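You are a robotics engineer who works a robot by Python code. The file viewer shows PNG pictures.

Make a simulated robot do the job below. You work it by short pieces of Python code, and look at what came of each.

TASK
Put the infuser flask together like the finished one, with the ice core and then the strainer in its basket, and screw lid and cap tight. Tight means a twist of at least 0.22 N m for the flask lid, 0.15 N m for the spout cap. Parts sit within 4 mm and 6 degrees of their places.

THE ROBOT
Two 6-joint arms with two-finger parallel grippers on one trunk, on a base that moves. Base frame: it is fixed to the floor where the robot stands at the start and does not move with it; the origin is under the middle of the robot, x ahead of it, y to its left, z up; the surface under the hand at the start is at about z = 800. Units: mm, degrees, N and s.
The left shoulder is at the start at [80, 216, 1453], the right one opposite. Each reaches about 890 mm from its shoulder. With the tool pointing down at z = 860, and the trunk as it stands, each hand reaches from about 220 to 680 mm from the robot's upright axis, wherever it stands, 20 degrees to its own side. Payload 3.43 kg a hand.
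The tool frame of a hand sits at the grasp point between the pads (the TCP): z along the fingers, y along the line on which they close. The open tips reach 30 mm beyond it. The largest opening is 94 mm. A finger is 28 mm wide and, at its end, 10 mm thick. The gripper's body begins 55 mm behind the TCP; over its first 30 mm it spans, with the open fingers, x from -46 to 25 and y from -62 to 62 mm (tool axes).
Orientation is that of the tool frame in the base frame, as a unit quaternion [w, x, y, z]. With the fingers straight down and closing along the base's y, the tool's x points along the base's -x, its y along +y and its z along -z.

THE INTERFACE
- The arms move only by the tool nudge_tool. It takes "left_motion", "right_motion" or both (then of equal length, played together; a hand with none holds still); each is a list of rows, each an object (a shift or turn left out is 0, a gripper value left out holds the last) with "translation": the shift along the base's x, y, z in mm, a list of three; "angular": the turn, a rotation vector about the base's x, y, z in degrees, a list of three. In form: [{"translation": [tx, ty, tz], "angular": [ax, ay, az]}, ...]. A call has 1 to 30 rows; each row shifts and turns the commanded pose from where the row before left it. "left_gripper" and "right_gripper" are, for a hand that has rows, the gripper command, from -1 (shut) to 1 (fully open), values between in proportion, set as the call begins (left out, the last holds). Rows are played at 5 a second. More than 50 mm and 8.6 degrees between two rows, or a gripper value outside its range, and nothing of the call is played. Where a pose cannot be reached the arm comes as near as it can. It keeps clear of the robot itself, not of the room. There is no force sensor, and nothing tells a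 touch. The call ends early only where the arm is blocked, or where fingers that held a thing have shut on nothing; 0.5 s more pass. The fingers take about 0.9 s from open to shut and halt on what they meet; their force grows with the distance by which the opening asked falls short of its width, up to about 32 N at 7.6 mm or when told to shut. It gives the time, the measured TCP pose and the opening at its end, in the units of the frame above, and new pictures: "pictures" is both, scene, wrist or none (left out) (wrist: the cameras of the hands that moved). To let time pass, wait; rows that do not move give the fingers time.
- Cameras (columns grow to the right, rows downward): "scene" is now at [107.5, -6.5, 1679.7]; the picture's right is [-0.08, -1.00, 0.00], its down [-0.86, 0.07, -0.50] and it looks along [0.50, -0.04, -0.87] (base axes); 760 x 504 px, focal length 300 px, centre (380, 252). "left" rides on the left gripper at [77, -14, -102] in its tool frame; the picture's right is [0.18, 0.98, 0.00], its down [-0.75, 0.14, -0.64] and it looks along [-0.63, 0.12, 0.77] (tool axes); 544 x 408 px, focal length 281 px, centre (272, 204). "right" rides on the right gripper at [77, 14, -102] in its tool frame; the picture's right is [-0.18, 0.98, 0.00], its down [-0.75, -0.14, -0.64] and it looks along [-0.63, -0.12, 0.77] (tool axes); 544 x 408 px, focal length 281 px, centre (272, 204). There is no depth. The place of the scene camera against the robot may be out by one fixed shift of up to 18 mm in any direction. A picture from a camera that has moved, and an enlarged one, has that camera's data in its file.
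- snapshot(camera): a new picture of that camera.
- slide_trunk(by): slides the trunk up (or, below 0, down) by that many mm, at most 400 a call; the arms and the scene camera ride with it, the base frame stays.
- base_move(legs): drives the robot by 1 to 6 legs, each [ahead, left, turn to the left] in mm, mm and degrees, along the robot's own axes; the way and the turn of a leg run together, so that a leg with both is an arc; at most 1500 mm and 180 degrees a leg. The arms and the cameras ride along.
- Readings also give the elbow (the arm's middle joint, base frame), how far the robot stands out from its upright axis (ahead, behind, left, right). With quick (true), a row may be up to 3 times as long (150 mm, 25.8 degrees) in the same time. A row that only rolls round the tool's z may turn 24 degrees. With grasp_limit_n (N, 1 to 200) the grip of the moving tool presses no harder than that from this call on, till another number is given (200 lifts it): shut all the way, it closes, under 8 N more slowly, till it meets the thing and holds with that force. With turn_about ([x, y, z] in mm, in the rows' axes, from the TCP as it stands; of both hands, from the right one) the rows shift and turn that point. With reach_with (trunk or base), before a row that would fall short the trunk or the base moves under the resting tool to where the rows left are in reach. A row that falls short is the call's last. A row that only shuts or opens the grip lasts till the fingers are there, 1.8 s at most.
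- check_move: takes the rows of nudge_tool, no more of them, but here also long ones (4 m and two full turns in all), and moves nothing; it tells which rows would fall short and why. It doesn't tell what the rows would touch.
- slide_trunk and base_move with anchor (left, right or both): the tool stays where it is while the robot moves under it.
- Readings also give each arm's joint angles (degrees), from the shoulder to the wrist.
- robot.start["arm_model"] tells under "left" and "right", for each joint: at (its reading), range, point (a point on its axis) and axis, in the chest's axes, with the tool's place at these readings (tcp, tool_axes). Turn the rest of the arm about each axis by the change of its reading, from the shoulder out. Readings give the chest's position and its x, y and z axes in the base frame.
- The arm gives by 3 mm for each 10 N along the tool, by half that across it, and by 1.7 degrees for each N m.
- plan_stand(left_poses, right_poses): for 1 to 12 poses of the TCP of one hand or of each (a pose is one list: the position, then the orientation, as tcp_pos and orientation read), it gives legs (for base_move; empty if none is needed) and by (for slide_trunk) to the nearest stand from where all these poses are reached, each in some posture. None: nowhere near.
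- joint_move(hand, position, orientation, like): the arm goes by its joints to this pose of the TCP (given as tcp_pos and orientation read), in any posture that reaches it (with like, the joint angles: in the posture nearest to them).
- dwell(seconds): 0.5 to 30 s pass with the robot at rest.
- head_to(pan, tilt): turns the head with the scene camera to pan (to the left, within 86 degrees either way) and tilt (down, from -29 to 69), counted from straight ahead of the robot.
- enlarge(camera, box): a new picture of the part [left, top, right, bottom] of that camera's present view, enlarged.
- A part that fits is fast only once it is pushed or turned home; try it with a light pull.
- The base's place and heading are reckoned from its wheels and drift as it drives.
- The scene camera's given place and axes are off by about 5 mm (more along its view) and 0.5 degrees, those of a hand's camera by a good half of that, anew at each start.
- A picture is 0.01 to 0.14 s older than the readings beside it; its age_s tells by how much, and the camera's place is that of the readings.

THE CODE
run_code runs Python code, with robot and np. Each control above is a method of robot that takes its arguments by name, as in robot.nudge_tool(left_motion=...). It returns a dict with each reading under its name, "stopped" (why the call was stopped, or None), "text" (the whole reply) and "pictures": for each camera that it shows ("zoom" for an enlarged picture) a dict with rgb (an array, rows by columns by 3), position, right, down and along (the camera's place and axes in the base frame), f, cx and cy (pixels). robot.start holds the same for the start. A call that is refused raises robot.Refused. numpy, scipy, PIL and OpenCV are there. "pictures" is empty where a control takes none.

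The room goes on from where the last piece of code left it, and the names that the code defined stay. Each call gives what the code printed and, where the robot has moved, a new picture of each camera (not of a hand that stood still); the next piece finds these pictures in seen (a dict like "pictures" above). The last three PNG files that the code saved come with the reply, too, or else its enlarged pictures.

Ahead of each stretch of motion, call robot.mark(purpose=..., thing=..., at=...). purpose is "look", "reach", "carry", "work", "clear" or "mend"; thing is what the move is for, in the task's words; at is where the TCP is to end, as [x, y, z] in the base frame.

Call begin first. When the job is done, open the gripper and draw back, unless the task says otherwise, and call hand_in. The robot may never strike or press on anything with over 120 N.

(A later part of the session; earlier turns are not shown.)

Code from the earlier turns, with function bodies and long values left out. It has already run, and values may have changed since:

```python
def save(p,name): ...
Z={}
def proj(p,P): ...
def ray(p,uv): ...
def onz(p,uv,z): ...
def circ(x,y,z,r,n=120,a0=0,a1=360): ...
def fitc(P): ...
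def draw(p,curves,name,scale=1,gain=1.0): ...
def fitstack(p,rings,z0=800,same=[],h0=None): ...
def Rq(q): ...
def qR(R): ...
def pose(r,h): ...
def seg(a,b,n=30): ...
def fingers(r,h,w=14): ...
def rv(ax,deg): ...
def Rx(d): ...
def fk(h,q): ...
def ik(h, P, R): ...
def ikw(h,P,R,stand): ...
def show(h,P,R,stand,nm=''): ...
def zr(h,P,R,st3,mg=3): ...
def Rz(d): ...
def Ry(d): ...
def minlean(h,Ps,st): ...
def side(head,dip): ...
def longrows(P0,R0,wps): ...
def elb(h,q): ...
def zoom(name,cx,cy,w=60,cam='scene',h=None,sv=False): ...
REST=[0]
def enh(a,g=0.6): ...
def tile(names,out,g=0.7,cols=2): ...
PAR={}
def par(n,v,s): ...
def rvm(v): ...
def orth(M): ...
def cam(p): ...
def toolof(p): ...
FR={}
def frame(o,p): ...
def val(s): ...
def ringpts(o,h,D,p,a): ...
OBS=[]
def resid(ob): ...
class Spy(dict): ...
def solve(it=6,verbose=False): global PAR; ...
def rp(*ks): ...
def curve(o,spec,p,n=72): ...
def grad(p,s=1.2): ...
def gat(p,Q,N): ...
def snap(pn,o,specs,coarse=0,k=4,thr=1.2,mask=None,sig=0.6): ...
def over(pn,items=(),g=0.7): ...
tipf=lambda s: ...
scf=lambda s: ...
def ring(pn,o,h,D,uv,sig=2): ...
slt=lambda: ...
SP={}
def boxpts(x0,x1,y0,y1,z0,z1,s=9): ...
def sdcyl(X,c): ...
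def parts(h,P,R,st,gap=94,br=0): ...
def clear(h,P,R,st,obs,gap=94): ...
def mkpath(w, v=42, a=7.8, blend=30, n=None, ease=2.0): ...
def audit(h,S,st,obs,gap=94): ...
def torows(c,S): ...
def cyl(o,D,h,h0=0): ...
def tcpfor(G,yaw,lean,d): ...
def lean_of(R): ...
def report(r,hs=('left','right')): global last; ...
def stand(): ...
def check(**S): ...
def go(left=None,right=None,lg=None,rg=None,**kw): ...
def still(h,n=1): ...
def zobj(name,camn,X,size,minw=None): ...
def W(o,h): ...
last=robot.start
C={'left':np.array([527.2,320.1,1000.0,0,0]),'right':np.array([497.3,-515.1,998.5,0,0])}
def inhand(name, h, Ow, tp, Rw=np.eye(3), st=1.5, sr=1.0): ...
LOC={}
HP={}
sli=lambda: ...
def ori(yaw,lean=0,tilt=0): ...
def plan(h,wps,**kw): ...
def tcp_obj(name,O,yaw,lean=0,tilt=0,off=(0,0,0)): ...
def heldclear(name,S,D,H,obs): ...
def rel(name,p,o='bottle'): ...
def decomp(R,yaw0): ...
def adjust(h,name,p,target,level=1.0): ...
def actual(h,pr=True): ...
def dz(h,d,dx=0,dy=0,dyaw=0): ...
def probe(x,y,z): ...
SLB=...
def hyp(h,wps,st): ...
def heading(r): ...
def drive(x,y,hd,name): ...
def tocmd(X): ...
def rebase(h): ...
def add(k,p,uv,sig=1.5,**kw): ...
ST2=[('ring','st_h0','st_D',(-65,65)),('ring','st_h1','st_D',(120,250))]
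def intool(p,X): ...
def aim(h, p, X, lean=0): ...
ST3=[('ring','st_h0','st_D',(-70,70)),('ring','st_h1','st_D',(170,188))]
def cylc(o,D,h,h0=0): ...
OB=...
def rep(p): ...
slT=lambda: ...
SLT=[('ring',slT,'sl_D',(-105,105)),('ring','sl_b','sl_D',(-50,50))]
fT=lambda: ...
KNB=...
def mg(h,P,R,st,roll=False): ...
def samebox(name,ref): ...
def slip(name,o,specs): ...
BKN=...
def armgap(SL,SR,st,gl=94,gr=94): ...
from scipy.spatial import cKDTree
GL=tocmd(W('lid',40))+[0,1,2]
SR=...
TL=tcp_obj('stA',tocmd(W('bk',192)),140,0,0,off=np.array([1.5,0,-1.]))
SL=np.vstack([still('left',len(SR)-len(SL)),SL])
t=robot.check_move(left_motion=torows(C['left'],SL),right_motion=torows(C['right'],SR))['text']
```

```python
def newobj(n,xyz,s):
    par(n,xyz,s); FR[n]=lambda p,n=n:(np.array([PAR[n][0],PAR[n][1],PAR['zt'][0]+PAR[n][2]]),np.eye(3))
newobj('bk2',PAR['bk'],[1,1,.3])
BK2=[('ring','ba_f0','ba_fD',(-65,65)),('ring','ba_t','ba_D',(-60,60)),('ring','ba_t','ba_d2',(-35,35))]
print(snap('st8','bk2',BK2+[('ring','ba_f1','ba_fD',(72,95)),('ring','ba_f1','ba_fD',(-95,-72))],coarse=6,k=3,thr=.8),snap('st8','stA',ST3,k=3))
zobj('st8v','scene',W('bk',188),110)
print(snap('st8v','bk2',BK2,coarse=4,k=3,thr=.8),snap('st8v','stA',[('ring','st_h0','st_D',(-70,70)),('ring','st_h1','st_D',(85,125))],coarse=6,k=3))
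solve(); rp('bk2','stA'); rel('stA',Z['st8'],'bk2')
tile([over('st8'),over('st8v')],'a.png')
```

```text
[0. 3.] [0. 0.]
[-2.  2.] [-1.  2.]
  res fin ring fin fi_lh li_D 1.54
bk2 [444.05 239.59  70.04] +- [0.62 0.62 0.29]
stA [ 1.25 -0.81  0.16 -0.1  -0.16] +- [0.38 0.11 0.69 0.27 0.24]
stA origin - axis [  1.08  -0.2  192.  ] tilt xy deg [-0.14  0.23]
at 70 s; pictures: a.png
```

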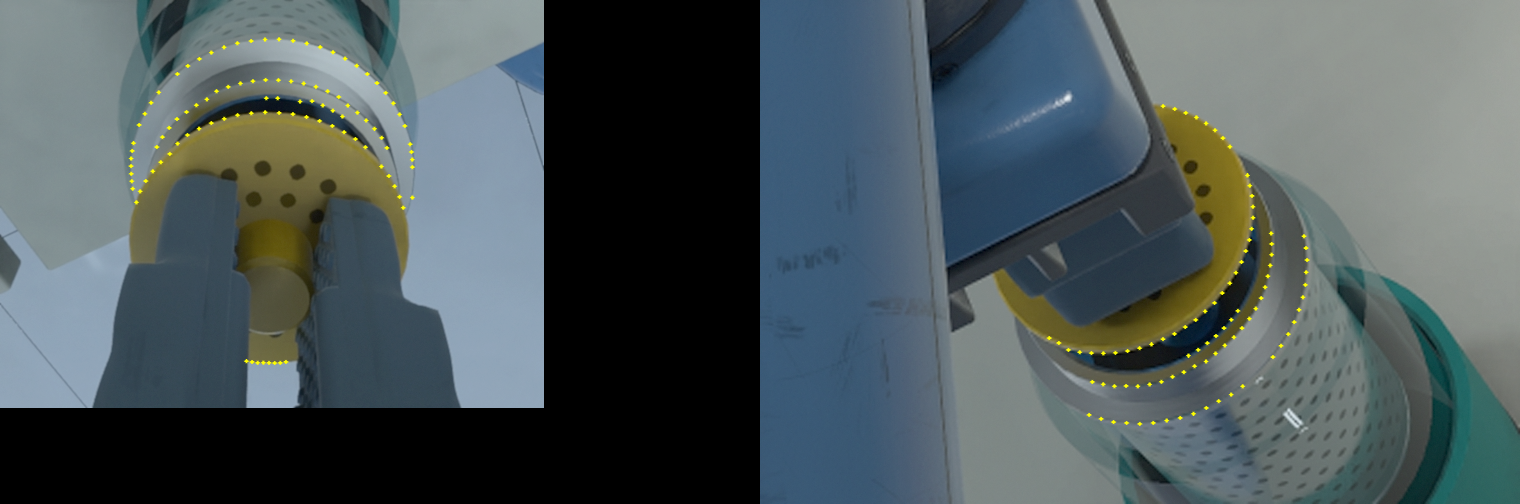

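```python
go(left=np.array([dz('left',-3,-.6,.1),dz('left',-7,-.7,.1),dz('left',-11,-.7,.1),dz('left',-14,-.7,.1)])); actual('left')
FLG=[BK2[0],('ring','ba_f1','ba_fD',(72,95)),('ring','ba_f1','ba_fD',(-95,-72))]
def stmeas(n):
    samebox(n,'st8'); zobj(n+'v','scene',W('bk',182),110)
    print(snap(n,'bk2',FLG,coarse=8,k=3,thr=.8),snap(n,'stA',ST3,k=3),snap(n+'v','bk2',BK2[:1],coarse=4,k=3,thr=.8),snap(n+'v','stA',[('ring','st_h0','st_D',(-70,70)),('ring','st_h1','st_D',(85,125))],coarse=5,k=3))
    solve(4); return rel('stA',Z[n],'bk2')
d,t=stmeas('st9'); ims=[over('st9'),over('st9v')]
if d[2]<179.5:
    robot.mark(purpose='work',thing='strainer',at=[float(v) for v in dz('left',-3)[:3]])
    go(left=np.array([dz('left',-3),dz('left',-5.5),dz('left',-7.5)])); actual('left')
    d,t=stmeas('st10'); ims+=[over('st10'),over('st10v')]
tile(ims,'a.png')
```

```text
t 70.9 stopped None chest [182.2, -131.5, 1508.8] base [183.6, -129.6, 24.3]
  left cmd [ 439.   242.  1021.2  140.     0.     0. ] meas-cmd [ 2.2 -1.8 -0.5] [-0.04 -0.11 -0.35] gap 13.5 q [3.5, -5.8, 0.0, 117.3, 0.1, -111.3, 112.2]
  dev mean [ 2.3 -1.4  0.6] [ 0.01 -0.14 -0.29] | cam [ 2.1 -1.6  1.8] [ 0.06 -0.1  -0.29] fk [ 2.7 -0.8  0.4] [ 0.01 -0.23 -0.23]
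[5. 4.] [0. 0.] [2. 0.] [-1. -1.]
  res fin ring fin fi_lh li_D 1.55
stA origin - axis [  0.58  -0.54 178.61] tilt xy deg [-0.06  0.17]
t 71.7 stopped None chest [180.6, -132.1, 1509.2] base [183.6, -129.6, 24.3]
  left cmd [ 439.   242.  1013.7  140.     0.     0. ] meas-cmd [ 1.1 -2.1  4.7] [ 0.18 -0.19 -0.24] gap 13.5 q [3.5, -6.0, 0.0, 116.7, 0.0, -110.5, 112.2]
  dev mean [ 1.8 -1.7  4.7] [ 0.17 -0.21 -0.21] | cam [ 3.1 -2.1  5. ] [ 0.21 -0.24 -0.19] fk [ 1.1 -0.8  4.4] [ 0.13 -0.22 -0.19]
[ 4. -6.] [0. 0.] [0. 1.] [-5.  1.]
  res fin ring fin fi_lh li_D 1.55
stA origin - axis [  0.74  -0.48 175.53] tilt xy deg [-0.15  0.01]
at 72 s; pictures: scene, left, a.png
```

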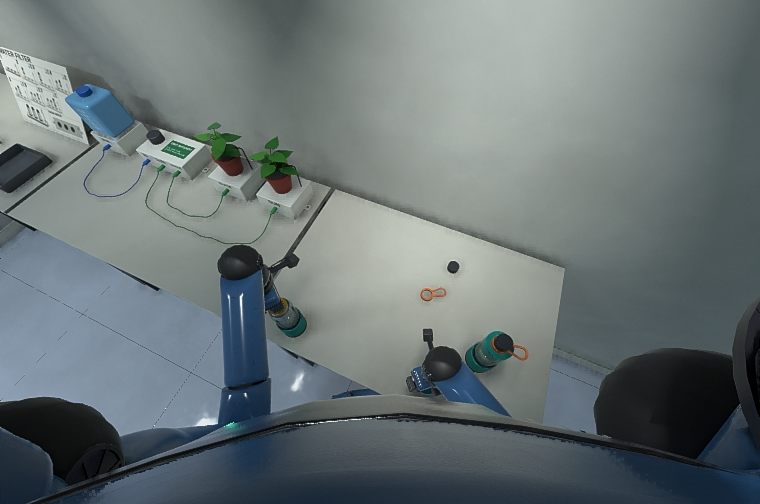

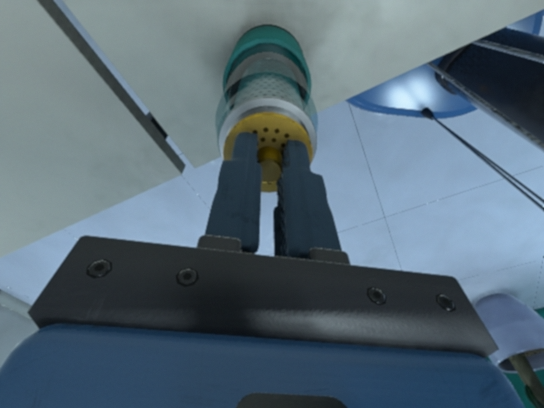

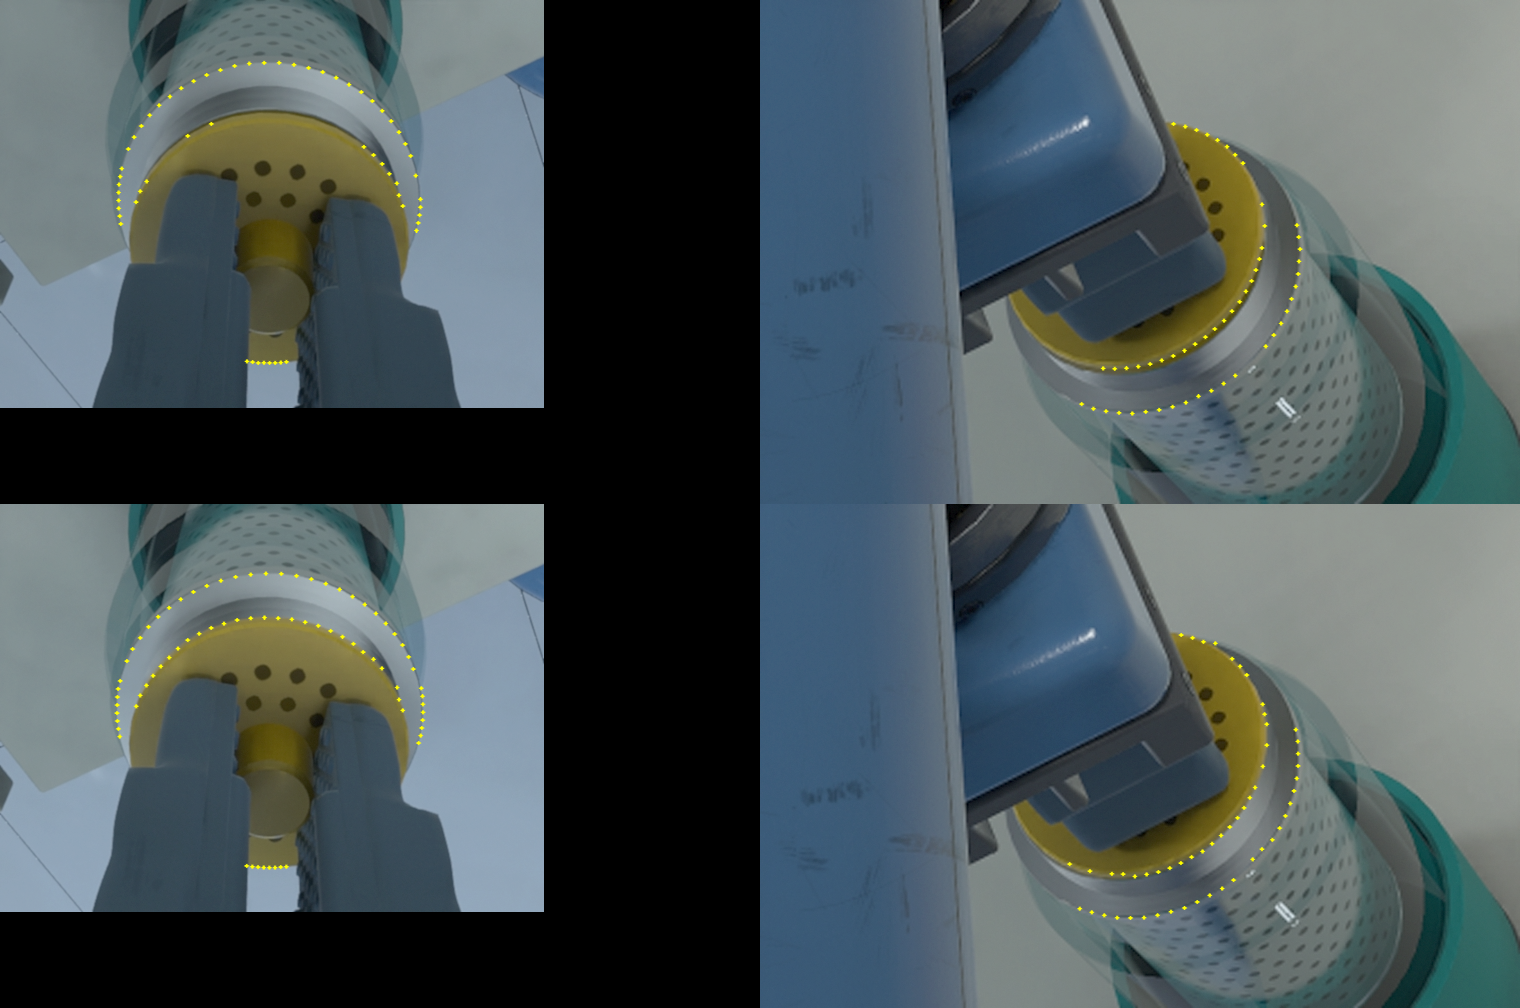

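```python
par('li_t',36.5,1.5); par('li_tD',66,2); par('li_rD',70.5,1.5)
LIH=[('ring','li_h','li_D',(95,150)),('ring','li_h','li_D',(210,265)),('ring','li_t','li_tD',(-70,70)),('ring','li_sh','li_sD',(140,220)),('ring',lambda:val('li_sh')-.5,'li_sd',(110,250)),('ring','li_t','li_sD',(-60,60))]
print(snap('li5','lid',LIH,coarse=10,k=4,thr=.8)); solve(4); snap('li5','lid',LIH+[('ring',0,'li_rD',(-55,55))],k=3,thr=.8); solve(4)
rp('li_h','li_t','li_D','li_tD','li_sh','li_sD','li_sd','li_rD'); print(intool(Z['li5'],W('lid',val('li_t'))))
tile([over('li5',[('lid',LIH)]),'li5'],'a.png')
OB['collar']=cylc('bottle2',49,187); OB['knob']=cylc('bottle2',15,200)
Bc=tocmd(W('bottle2',0)); u=Rz(148)[:,0]
TH=np.array(tcpfor(Bc+[0,0,100]-np.array([1.8,-.6,0]),148,-84,17))
c0=C['left'].copy(); C['left']=c0+[0,0,4.5,0,0,0]
SL=plan('left',[np.r_[(Bc+12*u)[:2],1022,143,-12],np.r_[(Bc+36*u)[:2],990,148,-55],np.r_[(Bc+26*u)[:2],925,148,-82],TH],blend=[30,50,15],a=8); audit('left',SL,stand(),OB,94); C['left']=c0
check(left=np.vstack([c0+[0,0,4.5,0,0,0],SL]))
for s in SL: print(s.round(0),ikw('left',s[:3],ori(*s[3:]),stand())[0][1].round(0))
Rr=np.array([np.r_[Bc[:2],801.3+z,y,0,0] for y in range(-95,250,15) for z in (192,)]); armgap([TH]*len(Rr),Rr,stand(),66,85)
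```

```text
[6. 4.]
  res lid ring lid li_sh li_sD 2.36
  res fin ring fin fi_lh li_D 1.57
  res lid ring lid li_sh li_sD 2.37
  res fin ring fin fi_lh li_D 1.52
li_h [35.18] +- [0.64]
li_t [36.22] +- [0.71]
li_D [69.03] +- [0.13]
li_tD [65.58] +- [0.34]
li_sh [63.98] +- [0.61]
li_sD [28.54] +- [0.22]
li_sd [23.23] +- [0.1]
li_rD [70.78] +- [0.54]
[ 0.32504163  0.45832845 43.47971885]
left rows 13 joint margin 5.0 at 1 {'bottle': (13, 'fing', 13), 'bbase': (14, 'fing', 13), 'neck': (17, 'fing', 13), 'collar': (21, 'fing', 1), 'knob': (38, 'fing', 1)} q end [ 47.   2.   0.  50.  77. -97.  51.]
every row is in reach
[ 437.  243. 1019.  141.   -3.    0.] [   5.   -6.    0.  117.    3. -110.  112.]
[ 434.  246. 1021.  142.   -8.    0.] [   9.   -8.    0.  118.    8. -108.  111.]
[ 430.  249. 1019.  143.  -15.    0.] [  15.   -9.    0.  119.   15. -105.  108.]
[ 426.  252. 1014.  144.  -23.    0.] [  21.  -11.    0.  118.   23. -102.  104.]
[ 422.  254. 1008.  145.  -31.    0.] [ 27. -12.   0. 116.  31. -99. 100.]
[ 419.  256. 1002.  146.  -39.    0.] [ 33. -13.   0. 112.  39. -98.  95.]
[415. 259. 996. 147. -46.   0.] [ 38. -13.   0. 108.  47. -97.  90.]
[413. 260. 987. 148. -54.   0.] [ 43. -13.   0. 102.  54. -97.  84.]
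[413. 260. 973. 148. -62.   0.] [ 45. -11.   0.  94.  61. -97.  78.]
[416. 258. 954. 148. -70.   0.] [ 47.  -9.   0.  83.  67. -97.  70.]
[418. 257. 935. 148. -78.   0.] [ 48.  -5.   0.  70.  73. -98.  62.]
[422. 254. 916. 148. -83.   0.] [ 48.  -1.   0.  58.  76. -98.  55.]
[425. 252. 903. 148. -84.   0.] [ 47.   2.   0.  50.  77. -97.  51.]
  arm gap (34, 'body', 'fing', 22)
at 72 s; pictures: scene, a.png
```

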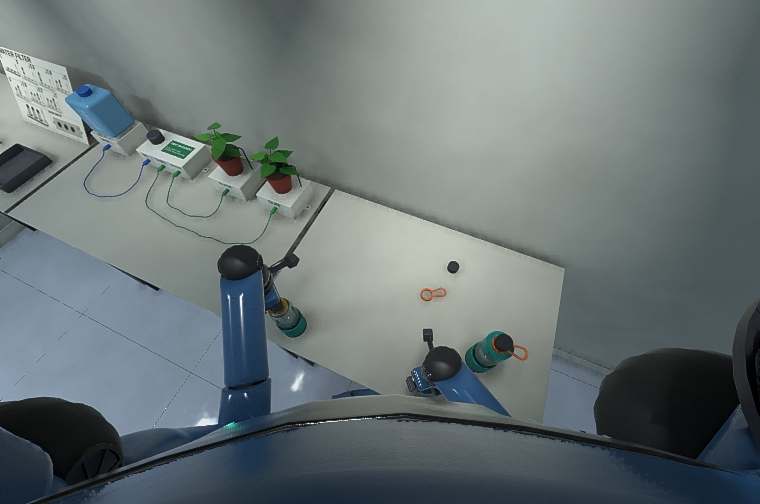

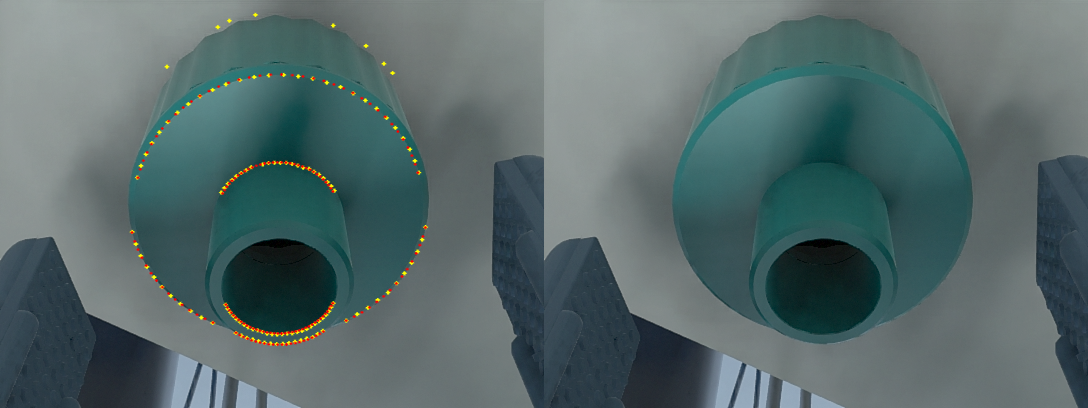

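```python
OBS[:]=[ob for ob in OBS if not(ob.get('D')=='li_rD' or (ob.get('pn')=='lid' and ob.get('h') in(0,'li_sh')))]; solve(4)
robot.mark(purpose='clear',thing='strainer',at=[float(v) for v in dz('left',6)[:3]])
go(left=np.array([dz('left',2.5),dz('left',4),dz('left',4.5),dz('left',5)]),lg=94)
if last['left_finger_gap']>88:
    SL=plan('left',[np.r_[(Bc+12*u)[:2],1022,143,-12],np.r_[(Bc+36*u)[:2],990,148,-55],np.r_[(Bc+26*u)[:2],925,148,-82],TH],blend=[30,50,15],a=7.5)
    T=aim('right',Z['li5'],W('lid',val('li_t')+4.5)); T[3:]=C['right'][3:]; print(T-C['right'])
    SR=plan('right',[T],n=len(SL))
    robot.mark(purpose='reach',thing='flask body and flask lid',at=[float(v) for v in TH[:3]])
    go(left=SL,right=SR); actual('left'); actual('right')
    zobj('h1','left',W('bottle2',72),130); HP[('left',REST[0])]=Z['h1']; zobj('h1s','scene',W('bottle2',120),240); zobj('li6','right',W('lid',30),130); HP[('right',REST[0])]=Z['li6']
    newobj('stk',list(PAR['bk2'][:2])+[175.3],[1,1,1])
    tile([over('h1',[('bottle2',[('ring',slT,'sl_D','all'),('sil',(80,130),'bo_gD')])]),over('h1s',[('bk2',FLG),('stk',ST2),('bottle2',SLB)]),over('li6',[('lid',LIH)])],'a.png')
```

```text
res fin ring fin fi_lh li_D 1.58
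t 73.1 stopped None chest [181.7, -132.1, 1507.9] base [183.6, -129.6, 24.3]
  left cmd [ 439.   242.  1018.7  140.     0.     0. ] meas-cmd [ 0.7 -0.6 -0.9] [ 0.24 -0.33 -0.24] gap 93.7 q [3.6, -6.2, 0.0, 117.0, -0.1, -110.6, 112.1]
[  0.65255872  -0.13971604 -38.55490337   0.           0.           0.        ]
t 76.3 stopped None chest [181.9, -132.0, 1507.9] base [183.6, -129.6, 24.3]
  left cmd [425.3 251.7 903.3 148.  -84.    0. ] meas-cmd [1.5 0.5 1.5] [ 0.16 -0.22 -0.  ] gap 93.7 q [47.4, 1.3, 0.0, 51.5, 77.2, -96.9, 51.0]
  right cmd [ 423.1 -184.5  846.5  218.     0.2    0. ] meas-cmd [ 1.2 -0.7 -0.8] [-0.06  0.02 -0.19] gap 89.6 q [-29.2, -30.9, 0.0, 104.0, 0.1, -73.3, -164.6]
  dev mean [ 2.1 -0.1  1.6] [ 0.16 -0.24  0.1 ] | cam [ 2.5 -0.5  2.6] [ 0.11 -0.23  0.12] fk [ 2.1 -0.3  0.8] [ 0.21 -0.27  0.18]
  dev mean [ 1.7 -1.1 -1. ] [-0.02  0.04 -0.13] | cam [ 2.  -1.9 -1. ] [-0.03  0.07 -0.09] fk [ 1.8 -0.9 -1.1] [ 0.02  0.03 -0.13]
at 76 s; pictures: scene, right, left, a.png
```

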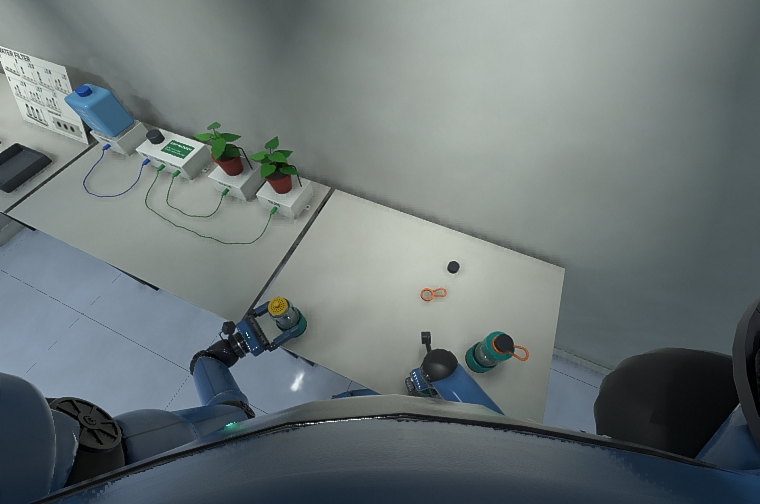

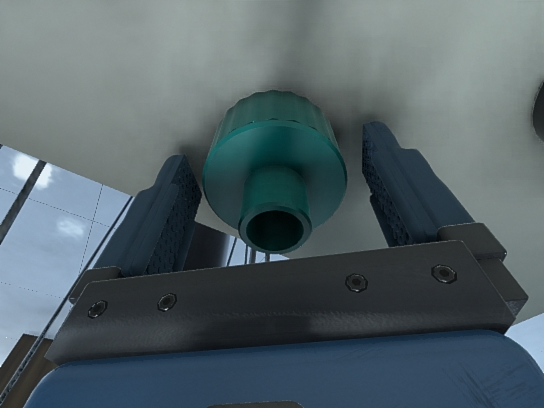

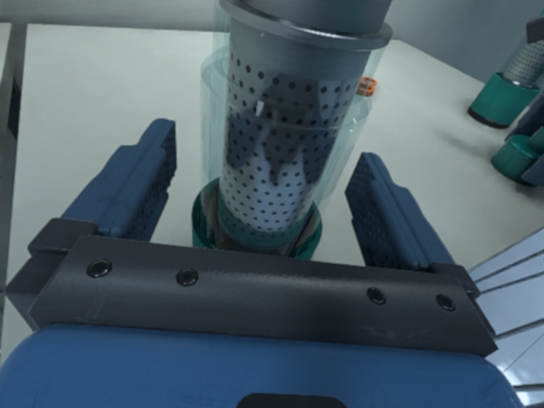

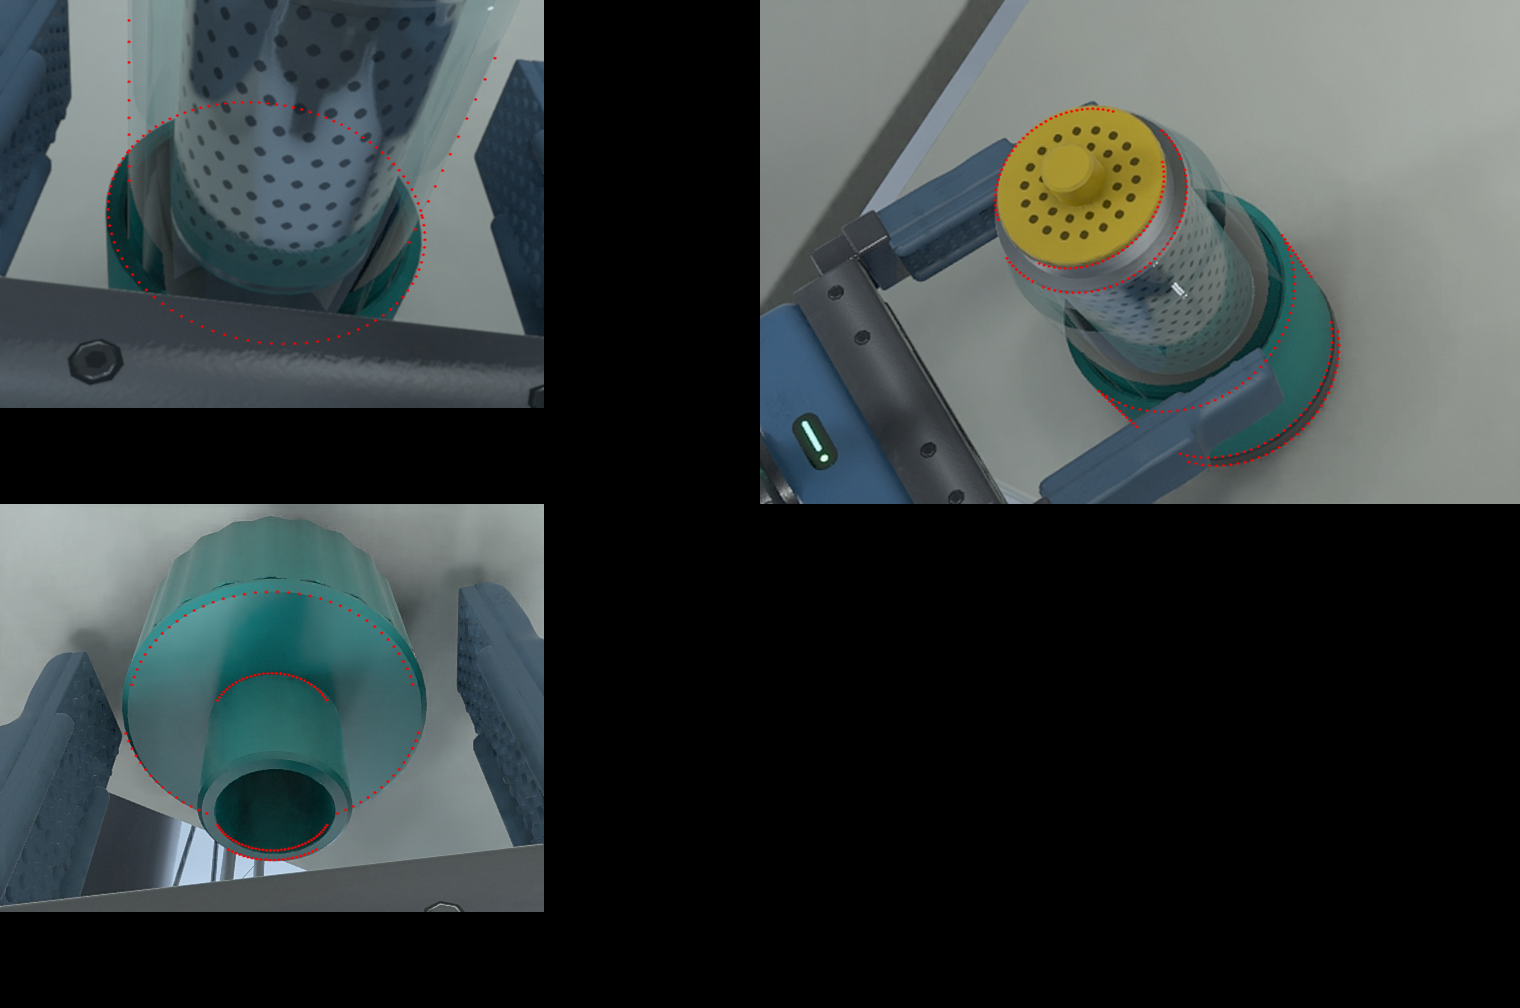

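```python
par('bottle3',PAR['bottle2'],1)
HL=[('ring',slT,'sl_D',(40,115)),('ring',slT,'sl_D',(-115,-40)),('sil',(82,130),'bo_gD')]
print(snap('h1','bottle3',HL,coarse=6,k=3,thr=.6),snap('li6','lid',LIH,coarse=6,k=3,thr=.8),snap('h1s','stk',ST2,coarse=4,k=3),snap('h1s','bk2',FLG,coarse=4,k=3),snap('h1s','bottle3',SLB[:2],coarse=3,k=3))
solve(); xb=intool(Z['h1'],W('bottle3',100)); xl=intool(Z['li6'],W('lid',val('li_t'))); print(xb,xl); rp('stk','bk2','bottle3')
dl=ori(*C['left'][3:])@np.array([0,xb[1]*.6 if abs(xb[1])>.9 else 0,0]); dr=ori(*C['right'][3:])@(np.array([xl[0],xl[1],0])*(.6 if np.hypot(*xl[:2])>1.1 else 0))
go(left=np.array([dz('left',0,dl[0],dl[1])]*4),right=np.array([dz('right',0,dr[0],dr[1])]*4),lg=0,rg=0); actual('left'); actual('right')
samebox('li7','li6'); samebox('h2','h1'); samebox('h2s','h1s')
inhand('liA','right',W('lid',0),Z['li7'],Rz(218),st=2,sr=.4); par('bottle4',PAR['bottle3'],1.5); newobj('stk2',PAR['stk'],[1.5,1.5,.3]); newobj('bk3',PAR['bk2'],[1.5,1.5,.3])
print(snap('li7','liA',LIH,coarse=8,k=3,thr=.8),snap('h2','bottle4',HL[2:],coarse=5,k=3,thr=.6,mask=lambda u,v:v<60),snap('h2s','stk2',ST2,coarse=6,k=3),snap('h2s','bk3',FLG,coarse=6,k=3),snap('h2s','bottle4',SLB[:2],coarse=4,k=3))
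solve(); print(LOC['liA']()); rp('stk2','bk3','bottle4')
tile([over('li7'),over('h2'),over('h2s')],'a.png')
```

```text
[-2.  2.] [2. 1.] [ 1. -4.] [0. 0.] [0. 1.]
  res fin ring fin fi_lh li_D 1.63
[-3.12323837  0.35017317 17.07240593] [-2.04301298 -0.69560024  6.76164524]
stk [444.82 239.44 175.56] +- [0.49 0.57 0.87]
bk2 [443.89 239.4   70.11] +- [0.46 0.48 0.29]
bottle3 [444.8  239.84] +- [0.48 0.48]
t 78.1 stopped None chest [181.8, -131.9, 1507.8] base [183.6, -129.6, 24.3]
  left cmd [425.3 251.7 903.3 148.  -84.    0. ] meas-cmd [1.6 0.1 1.2] [ 0.2  -0.07 -0.  ] gap 65.2 q [47.3, 1.1, 0.0, 51.7, 77.0, -96.8, 51.2]
  right cmd [ 421.9 -185.   846.5  218.     0.2    0. ] meas-cmd [ 0.9  0.2 -1.6] [-0.06  0.02 -0.19] gap 68.2 q [-29.6, -31.1, 0.0, 104.0, 0.1, -73.2, -164.2]
  dev mean [ 2.1 -1.2  0.9] [ 0.15 -0.01  0.04] | cam [ 2.9 -1.8  1.8] [0.11 0.02 0.08] fk [ 1.8 -2.  -0.2] [0.14 0.03 0.05]
  dev mean [ 1.1 -1.  -1.8] [-0.07  0.08 -0.16] | cam [ 1.3 -1.7 -2. ] [-0.1   0.12 -0.17] fk [ 1.  -1.4 -1.7] [-0.06  0.09 -0.13]
[ 0. -1.] [ 1. -4.] [ 1. -3.] [0. 0.] [0. 0.]
  res fin ring fin fi_lh li_D 1.64
(array([ 0.04439772, -0.27003046, 43.33910718]), array([[-0.99994165,  0.00930048, -0.00549537],
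       [ 0.00927922,  0.99994941,  0.00388216],
       [ 0.0055312 ,  0.00383094, -0.99997736]]))
stk2 [445.25 239.36 175.53] +- [0.51 0.54 0.3 ]
bk3 [443.98 239.13  70.14] +- [0.5  0.53 0.3 ]
bottle4 [444.86 239.76] +- [0.52 0.52]
at 78 s; pictures: scene, right, left, a.png
```

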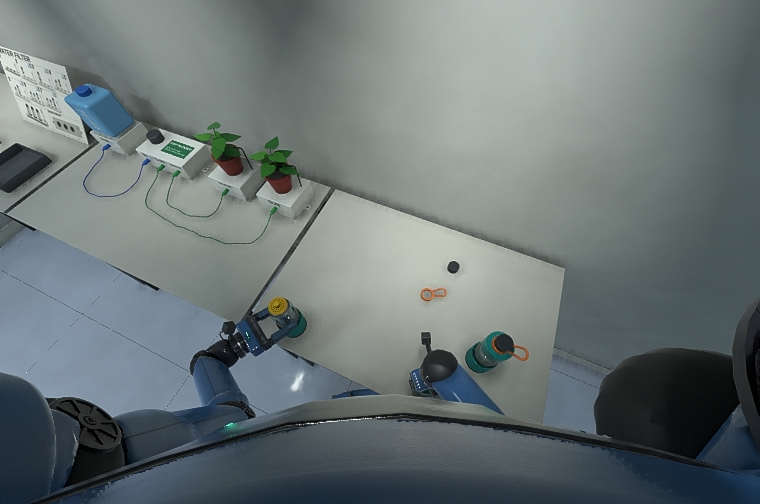

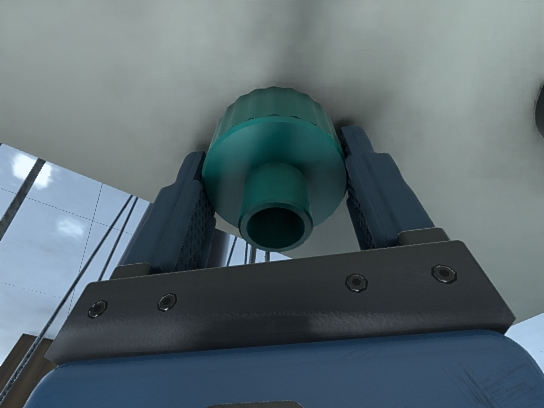

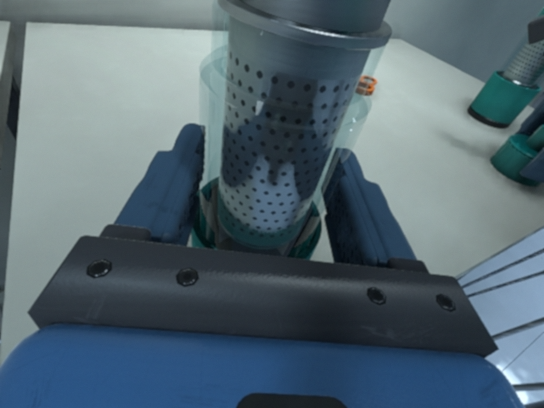

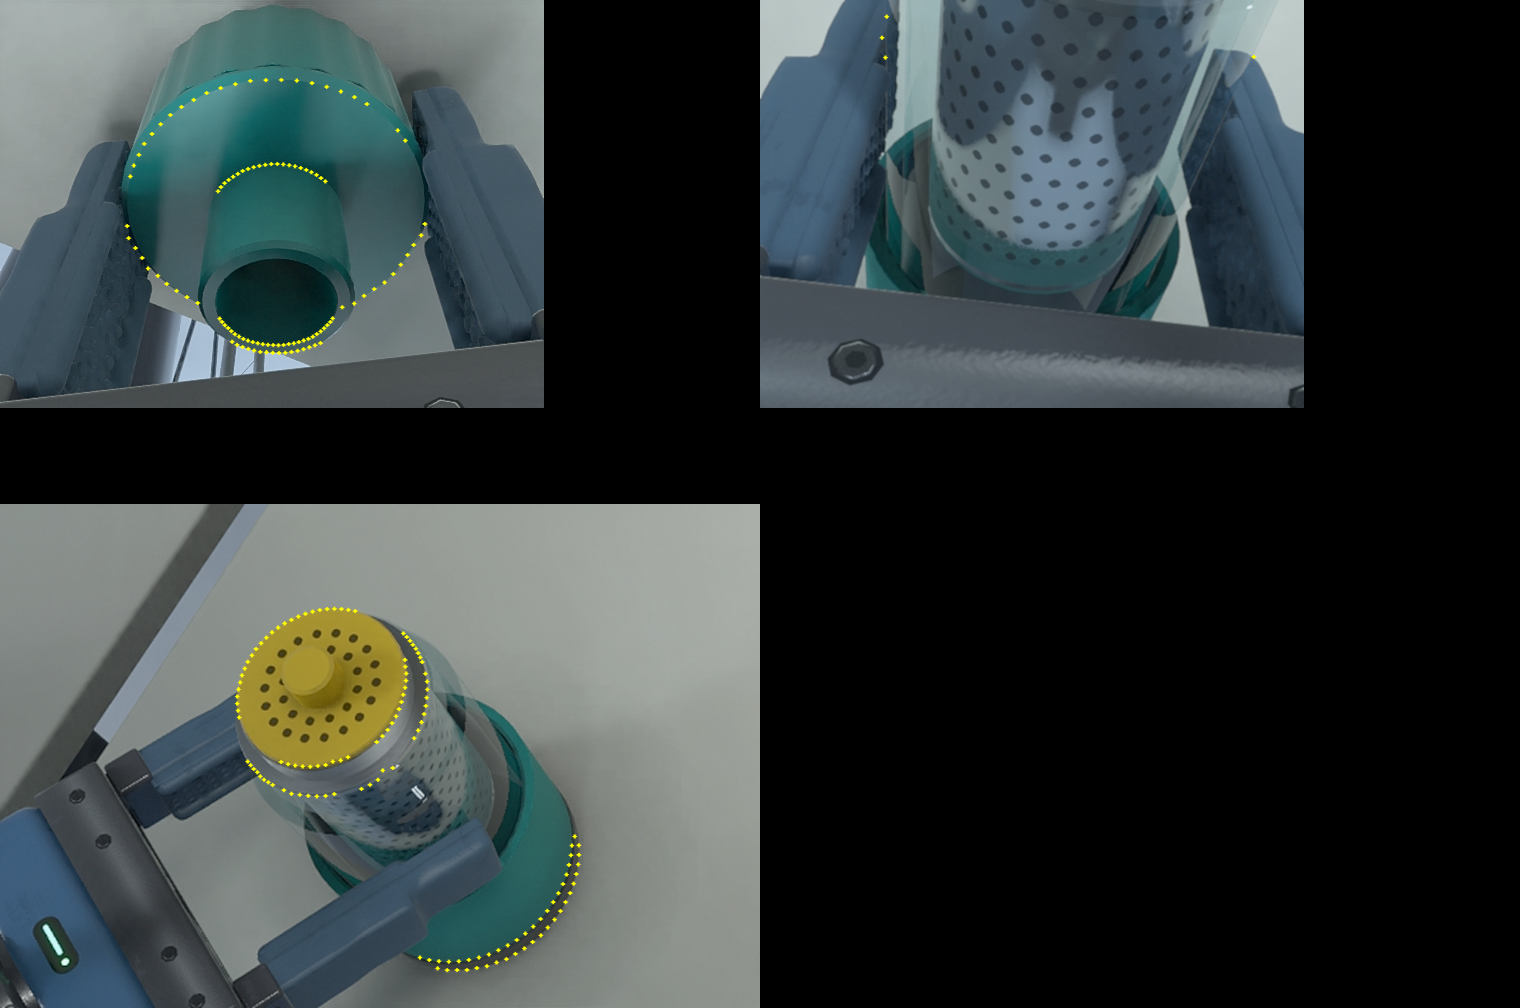

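```python
OBS[:]=[ob for ob in OBS if ob.get('pn')!='h2']
OB.pop('lid'); OB.pop('spout')
T=tcp_obj('liA',tocmd(W('bottle4',191)),244,0,0,off=np.array([0.8,-0.6,-1.3]))
S=plan('right',[dz('right',85,6,25),(440,140,T[2]+22,240,0),T+[0,0,22,0,0,0],T],blend=[55,60,14]); audit('right',S,stand(),OB,69); heldclear('liA',S[:-3],70,36,OB); armgap([C['left']]*len(S),S,stand(),66,69)
t=robot.check_move(right_motion=torows(C['right'],np.vstack([S,T-[0,0,40,0,0,0]]+[T-[0,0,40,a,0,0] for a in (80,160,240,332)])))['text']; print(t)
if t.startswith('every'):
    robot.mark(purpose='carry',thing='flask lid',at=[float(v) for v in T[:3]-[0,0,34]])
    go(right=S); actual('right')
    samebox('li8','li6'); slip('li8','liA',LIH); zobj('li8b','right',W('bottle4',140),130); zobj('li8s','scene',W('bottle4',150),240); zoom('li8l',300,102,272,'left'); Z['li8l']['stand']='sP'; HP[('left',REST[0])]=Z['li8l']
    tile([over('li8b',[('bk3',FLG),('bottle4',SLT+[('ring','bo_sh','bo_gD',(-90,90))])]),'li8b',over('li8s',[('liA',LIH),('bk3',FLG)]),over('li8l',[('bk3',FLG),('bottle4',[('sil',(150,166),'bo_nD'),('sil',(120,144),'bo_gD')])])],'a.png')
```

```text
right rows 15 joint margin 2.2 at 10 {'bottle': (58, 'fing', 15), 'neck': (35, 'fing', 15), 'collar': (21, 'fing', 15), 'knob': (27, 'fing', 15), 'table': (28, 'fing', 1)} q end [ -55.   33.    0.   67.   -0. -100. -164.]
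  held clear {'bottle': 66, 'bbase': 140, 'fin': 104, 'finloop': 198, 'cap': 328, 'neck': 43, 'collar': 27, 'knob': 25}
  arm gap (49, 'cam', 'fing', 15)
every row is in reach
t 81.6 stopped None chest [182.0, -132.2, 1507.9] base [183.6, -129.7, 24.3]
  right cmd [ 440.8  242.6 1037.   244.     0.     0. ] meas-cmd [ 1.6 -1.3 -0.5] [ 0.04  0.16 -0.09] gap 68.2 q [-55.5, 32.7, 0.0, 67.2, 0.1, -99.9, -164.4]
  dev mean [ 1.1 -1.9 -0.9] [ 0.03  0.13 -0.01] | cam [ 1.5 -2.6 -1.4] [0.03 0.13 0.04] fk [ 0.2 -1.8 -0.7] [0.03 0.1  0.01]
  slip px [ 1. -1.] [0.9  0.15 0.36 1.07 1.03 1.05]
at 82 s; pictures: scene, right, a.png
```

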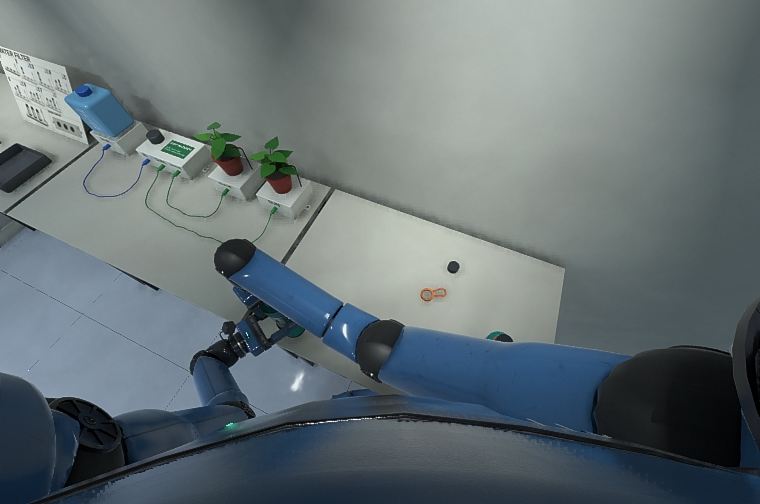

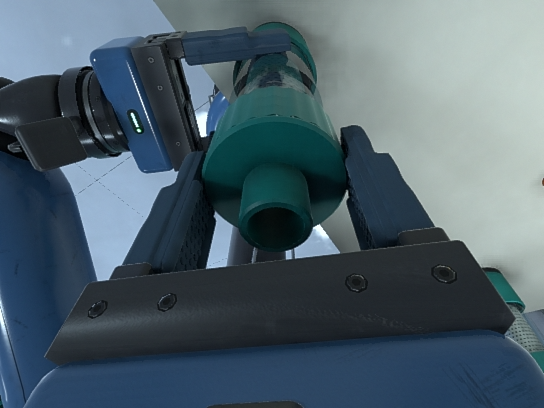

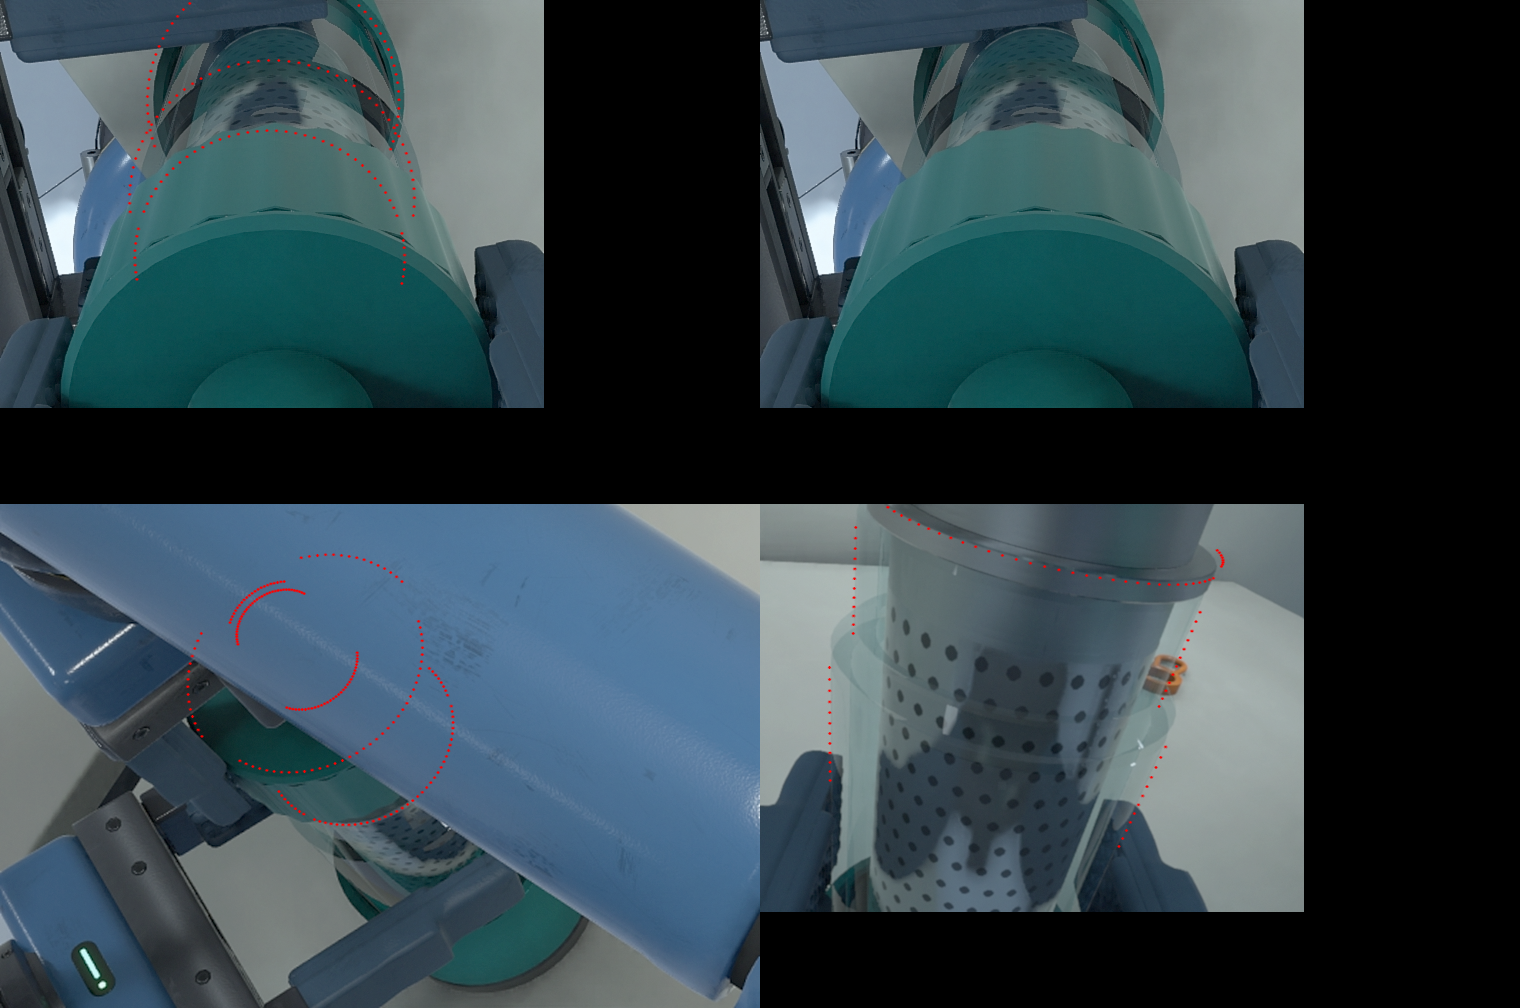

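```python
BR=[('ring',slT,'sl_D',(58,112)),('ring',slT,'sl_D',(-112,-72)),('ring','bo_sh','bo_gD',(25,75)),('ring','bo_sh','bo_gD',(-70,-30))]
print(snap('li8b','bottle4',BR,coarse=9,k=3,thr=.8))
BLs=[('sil',(152,164),'bo_nD'),('sil',(124,143),'bo_gD')]
print(snap('li8l','bottle4',BLs,coarse=4,k=3,thr=.5)); solve(); d,t=rel('liA',Z['li8b'],'bottle4'); rp('bo_nD','bo_gD')
go(right=np.array([dz('right',-3,-.6*d[0],-.6*d[1]),dz('right',-8,-.75*d[0],-.75*d[1]),dz('right',-13,-.75*d[0],-.75*d[1]),dz('right',174.5-d[2],-.75*d[0],-.75*d[1])])); actual('right')
samebox('li9b','li8b'); samebox('li9l','li8l'); samebox('li9s','li8s')
print(snap('li9b','bottle4',BR,coarse=9,k=3,thr=.8),snap('li9l','bottle4',BLs,coarse=4,k=3,thr=.5)); solve(4); d,t=rel('liA',Z['li9b'],'bottle4')
tile([over('li8b'),over('li9b'),over('li9l',[('liA',[('ring',0,'li_D','near'),('sil',(0,20),'li_D')])]),over('li9s',[('liA',LIH)])],'a.png')
```

```text
[ 7. -5.]
[ 0. -4.]
  res fin ring fin fi_lh li_D 1.65
liA origin - axis [ -0.27   0.16 192.3 ] tilt xy deg [ 0.19 -0.41]
bo_nD [57.97] +- [0.15]
bo_gD [66.11] +- [0.12]
t 83.3 stopped None chest [181.9, -131.6, 1507.9] base [183.6, -129.6, 24.3]
  right cmd [ 441.   242.5 1019.2  244.     0.     0. ] meas-cmd [ 1.3 -0.9  0.6] [ 0.04  0.16 -0.09] gap 68.2 q [-55.4, 32.6, 0.0, 64.4, 0.1, -97.0, -164.5]
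  dev mean [ 1.  -1.3  0.7] [ 0.05  0.14 -0.01] | cam [ 1.  -1.7  1.1] [0.11 0.16 0.05] fk [ 0.8 -1.4  0.4] [0.01 0.1  0.01]
[0. 1.] [ 0. -4.]
  res fin ring fin fi_lh li_D 1.64
liA origin - axis [  0.65   0.61 176.07] tilt xy deg [ 0.1  -0.41]
at 83 s; pictures: scene, right, a.png
```

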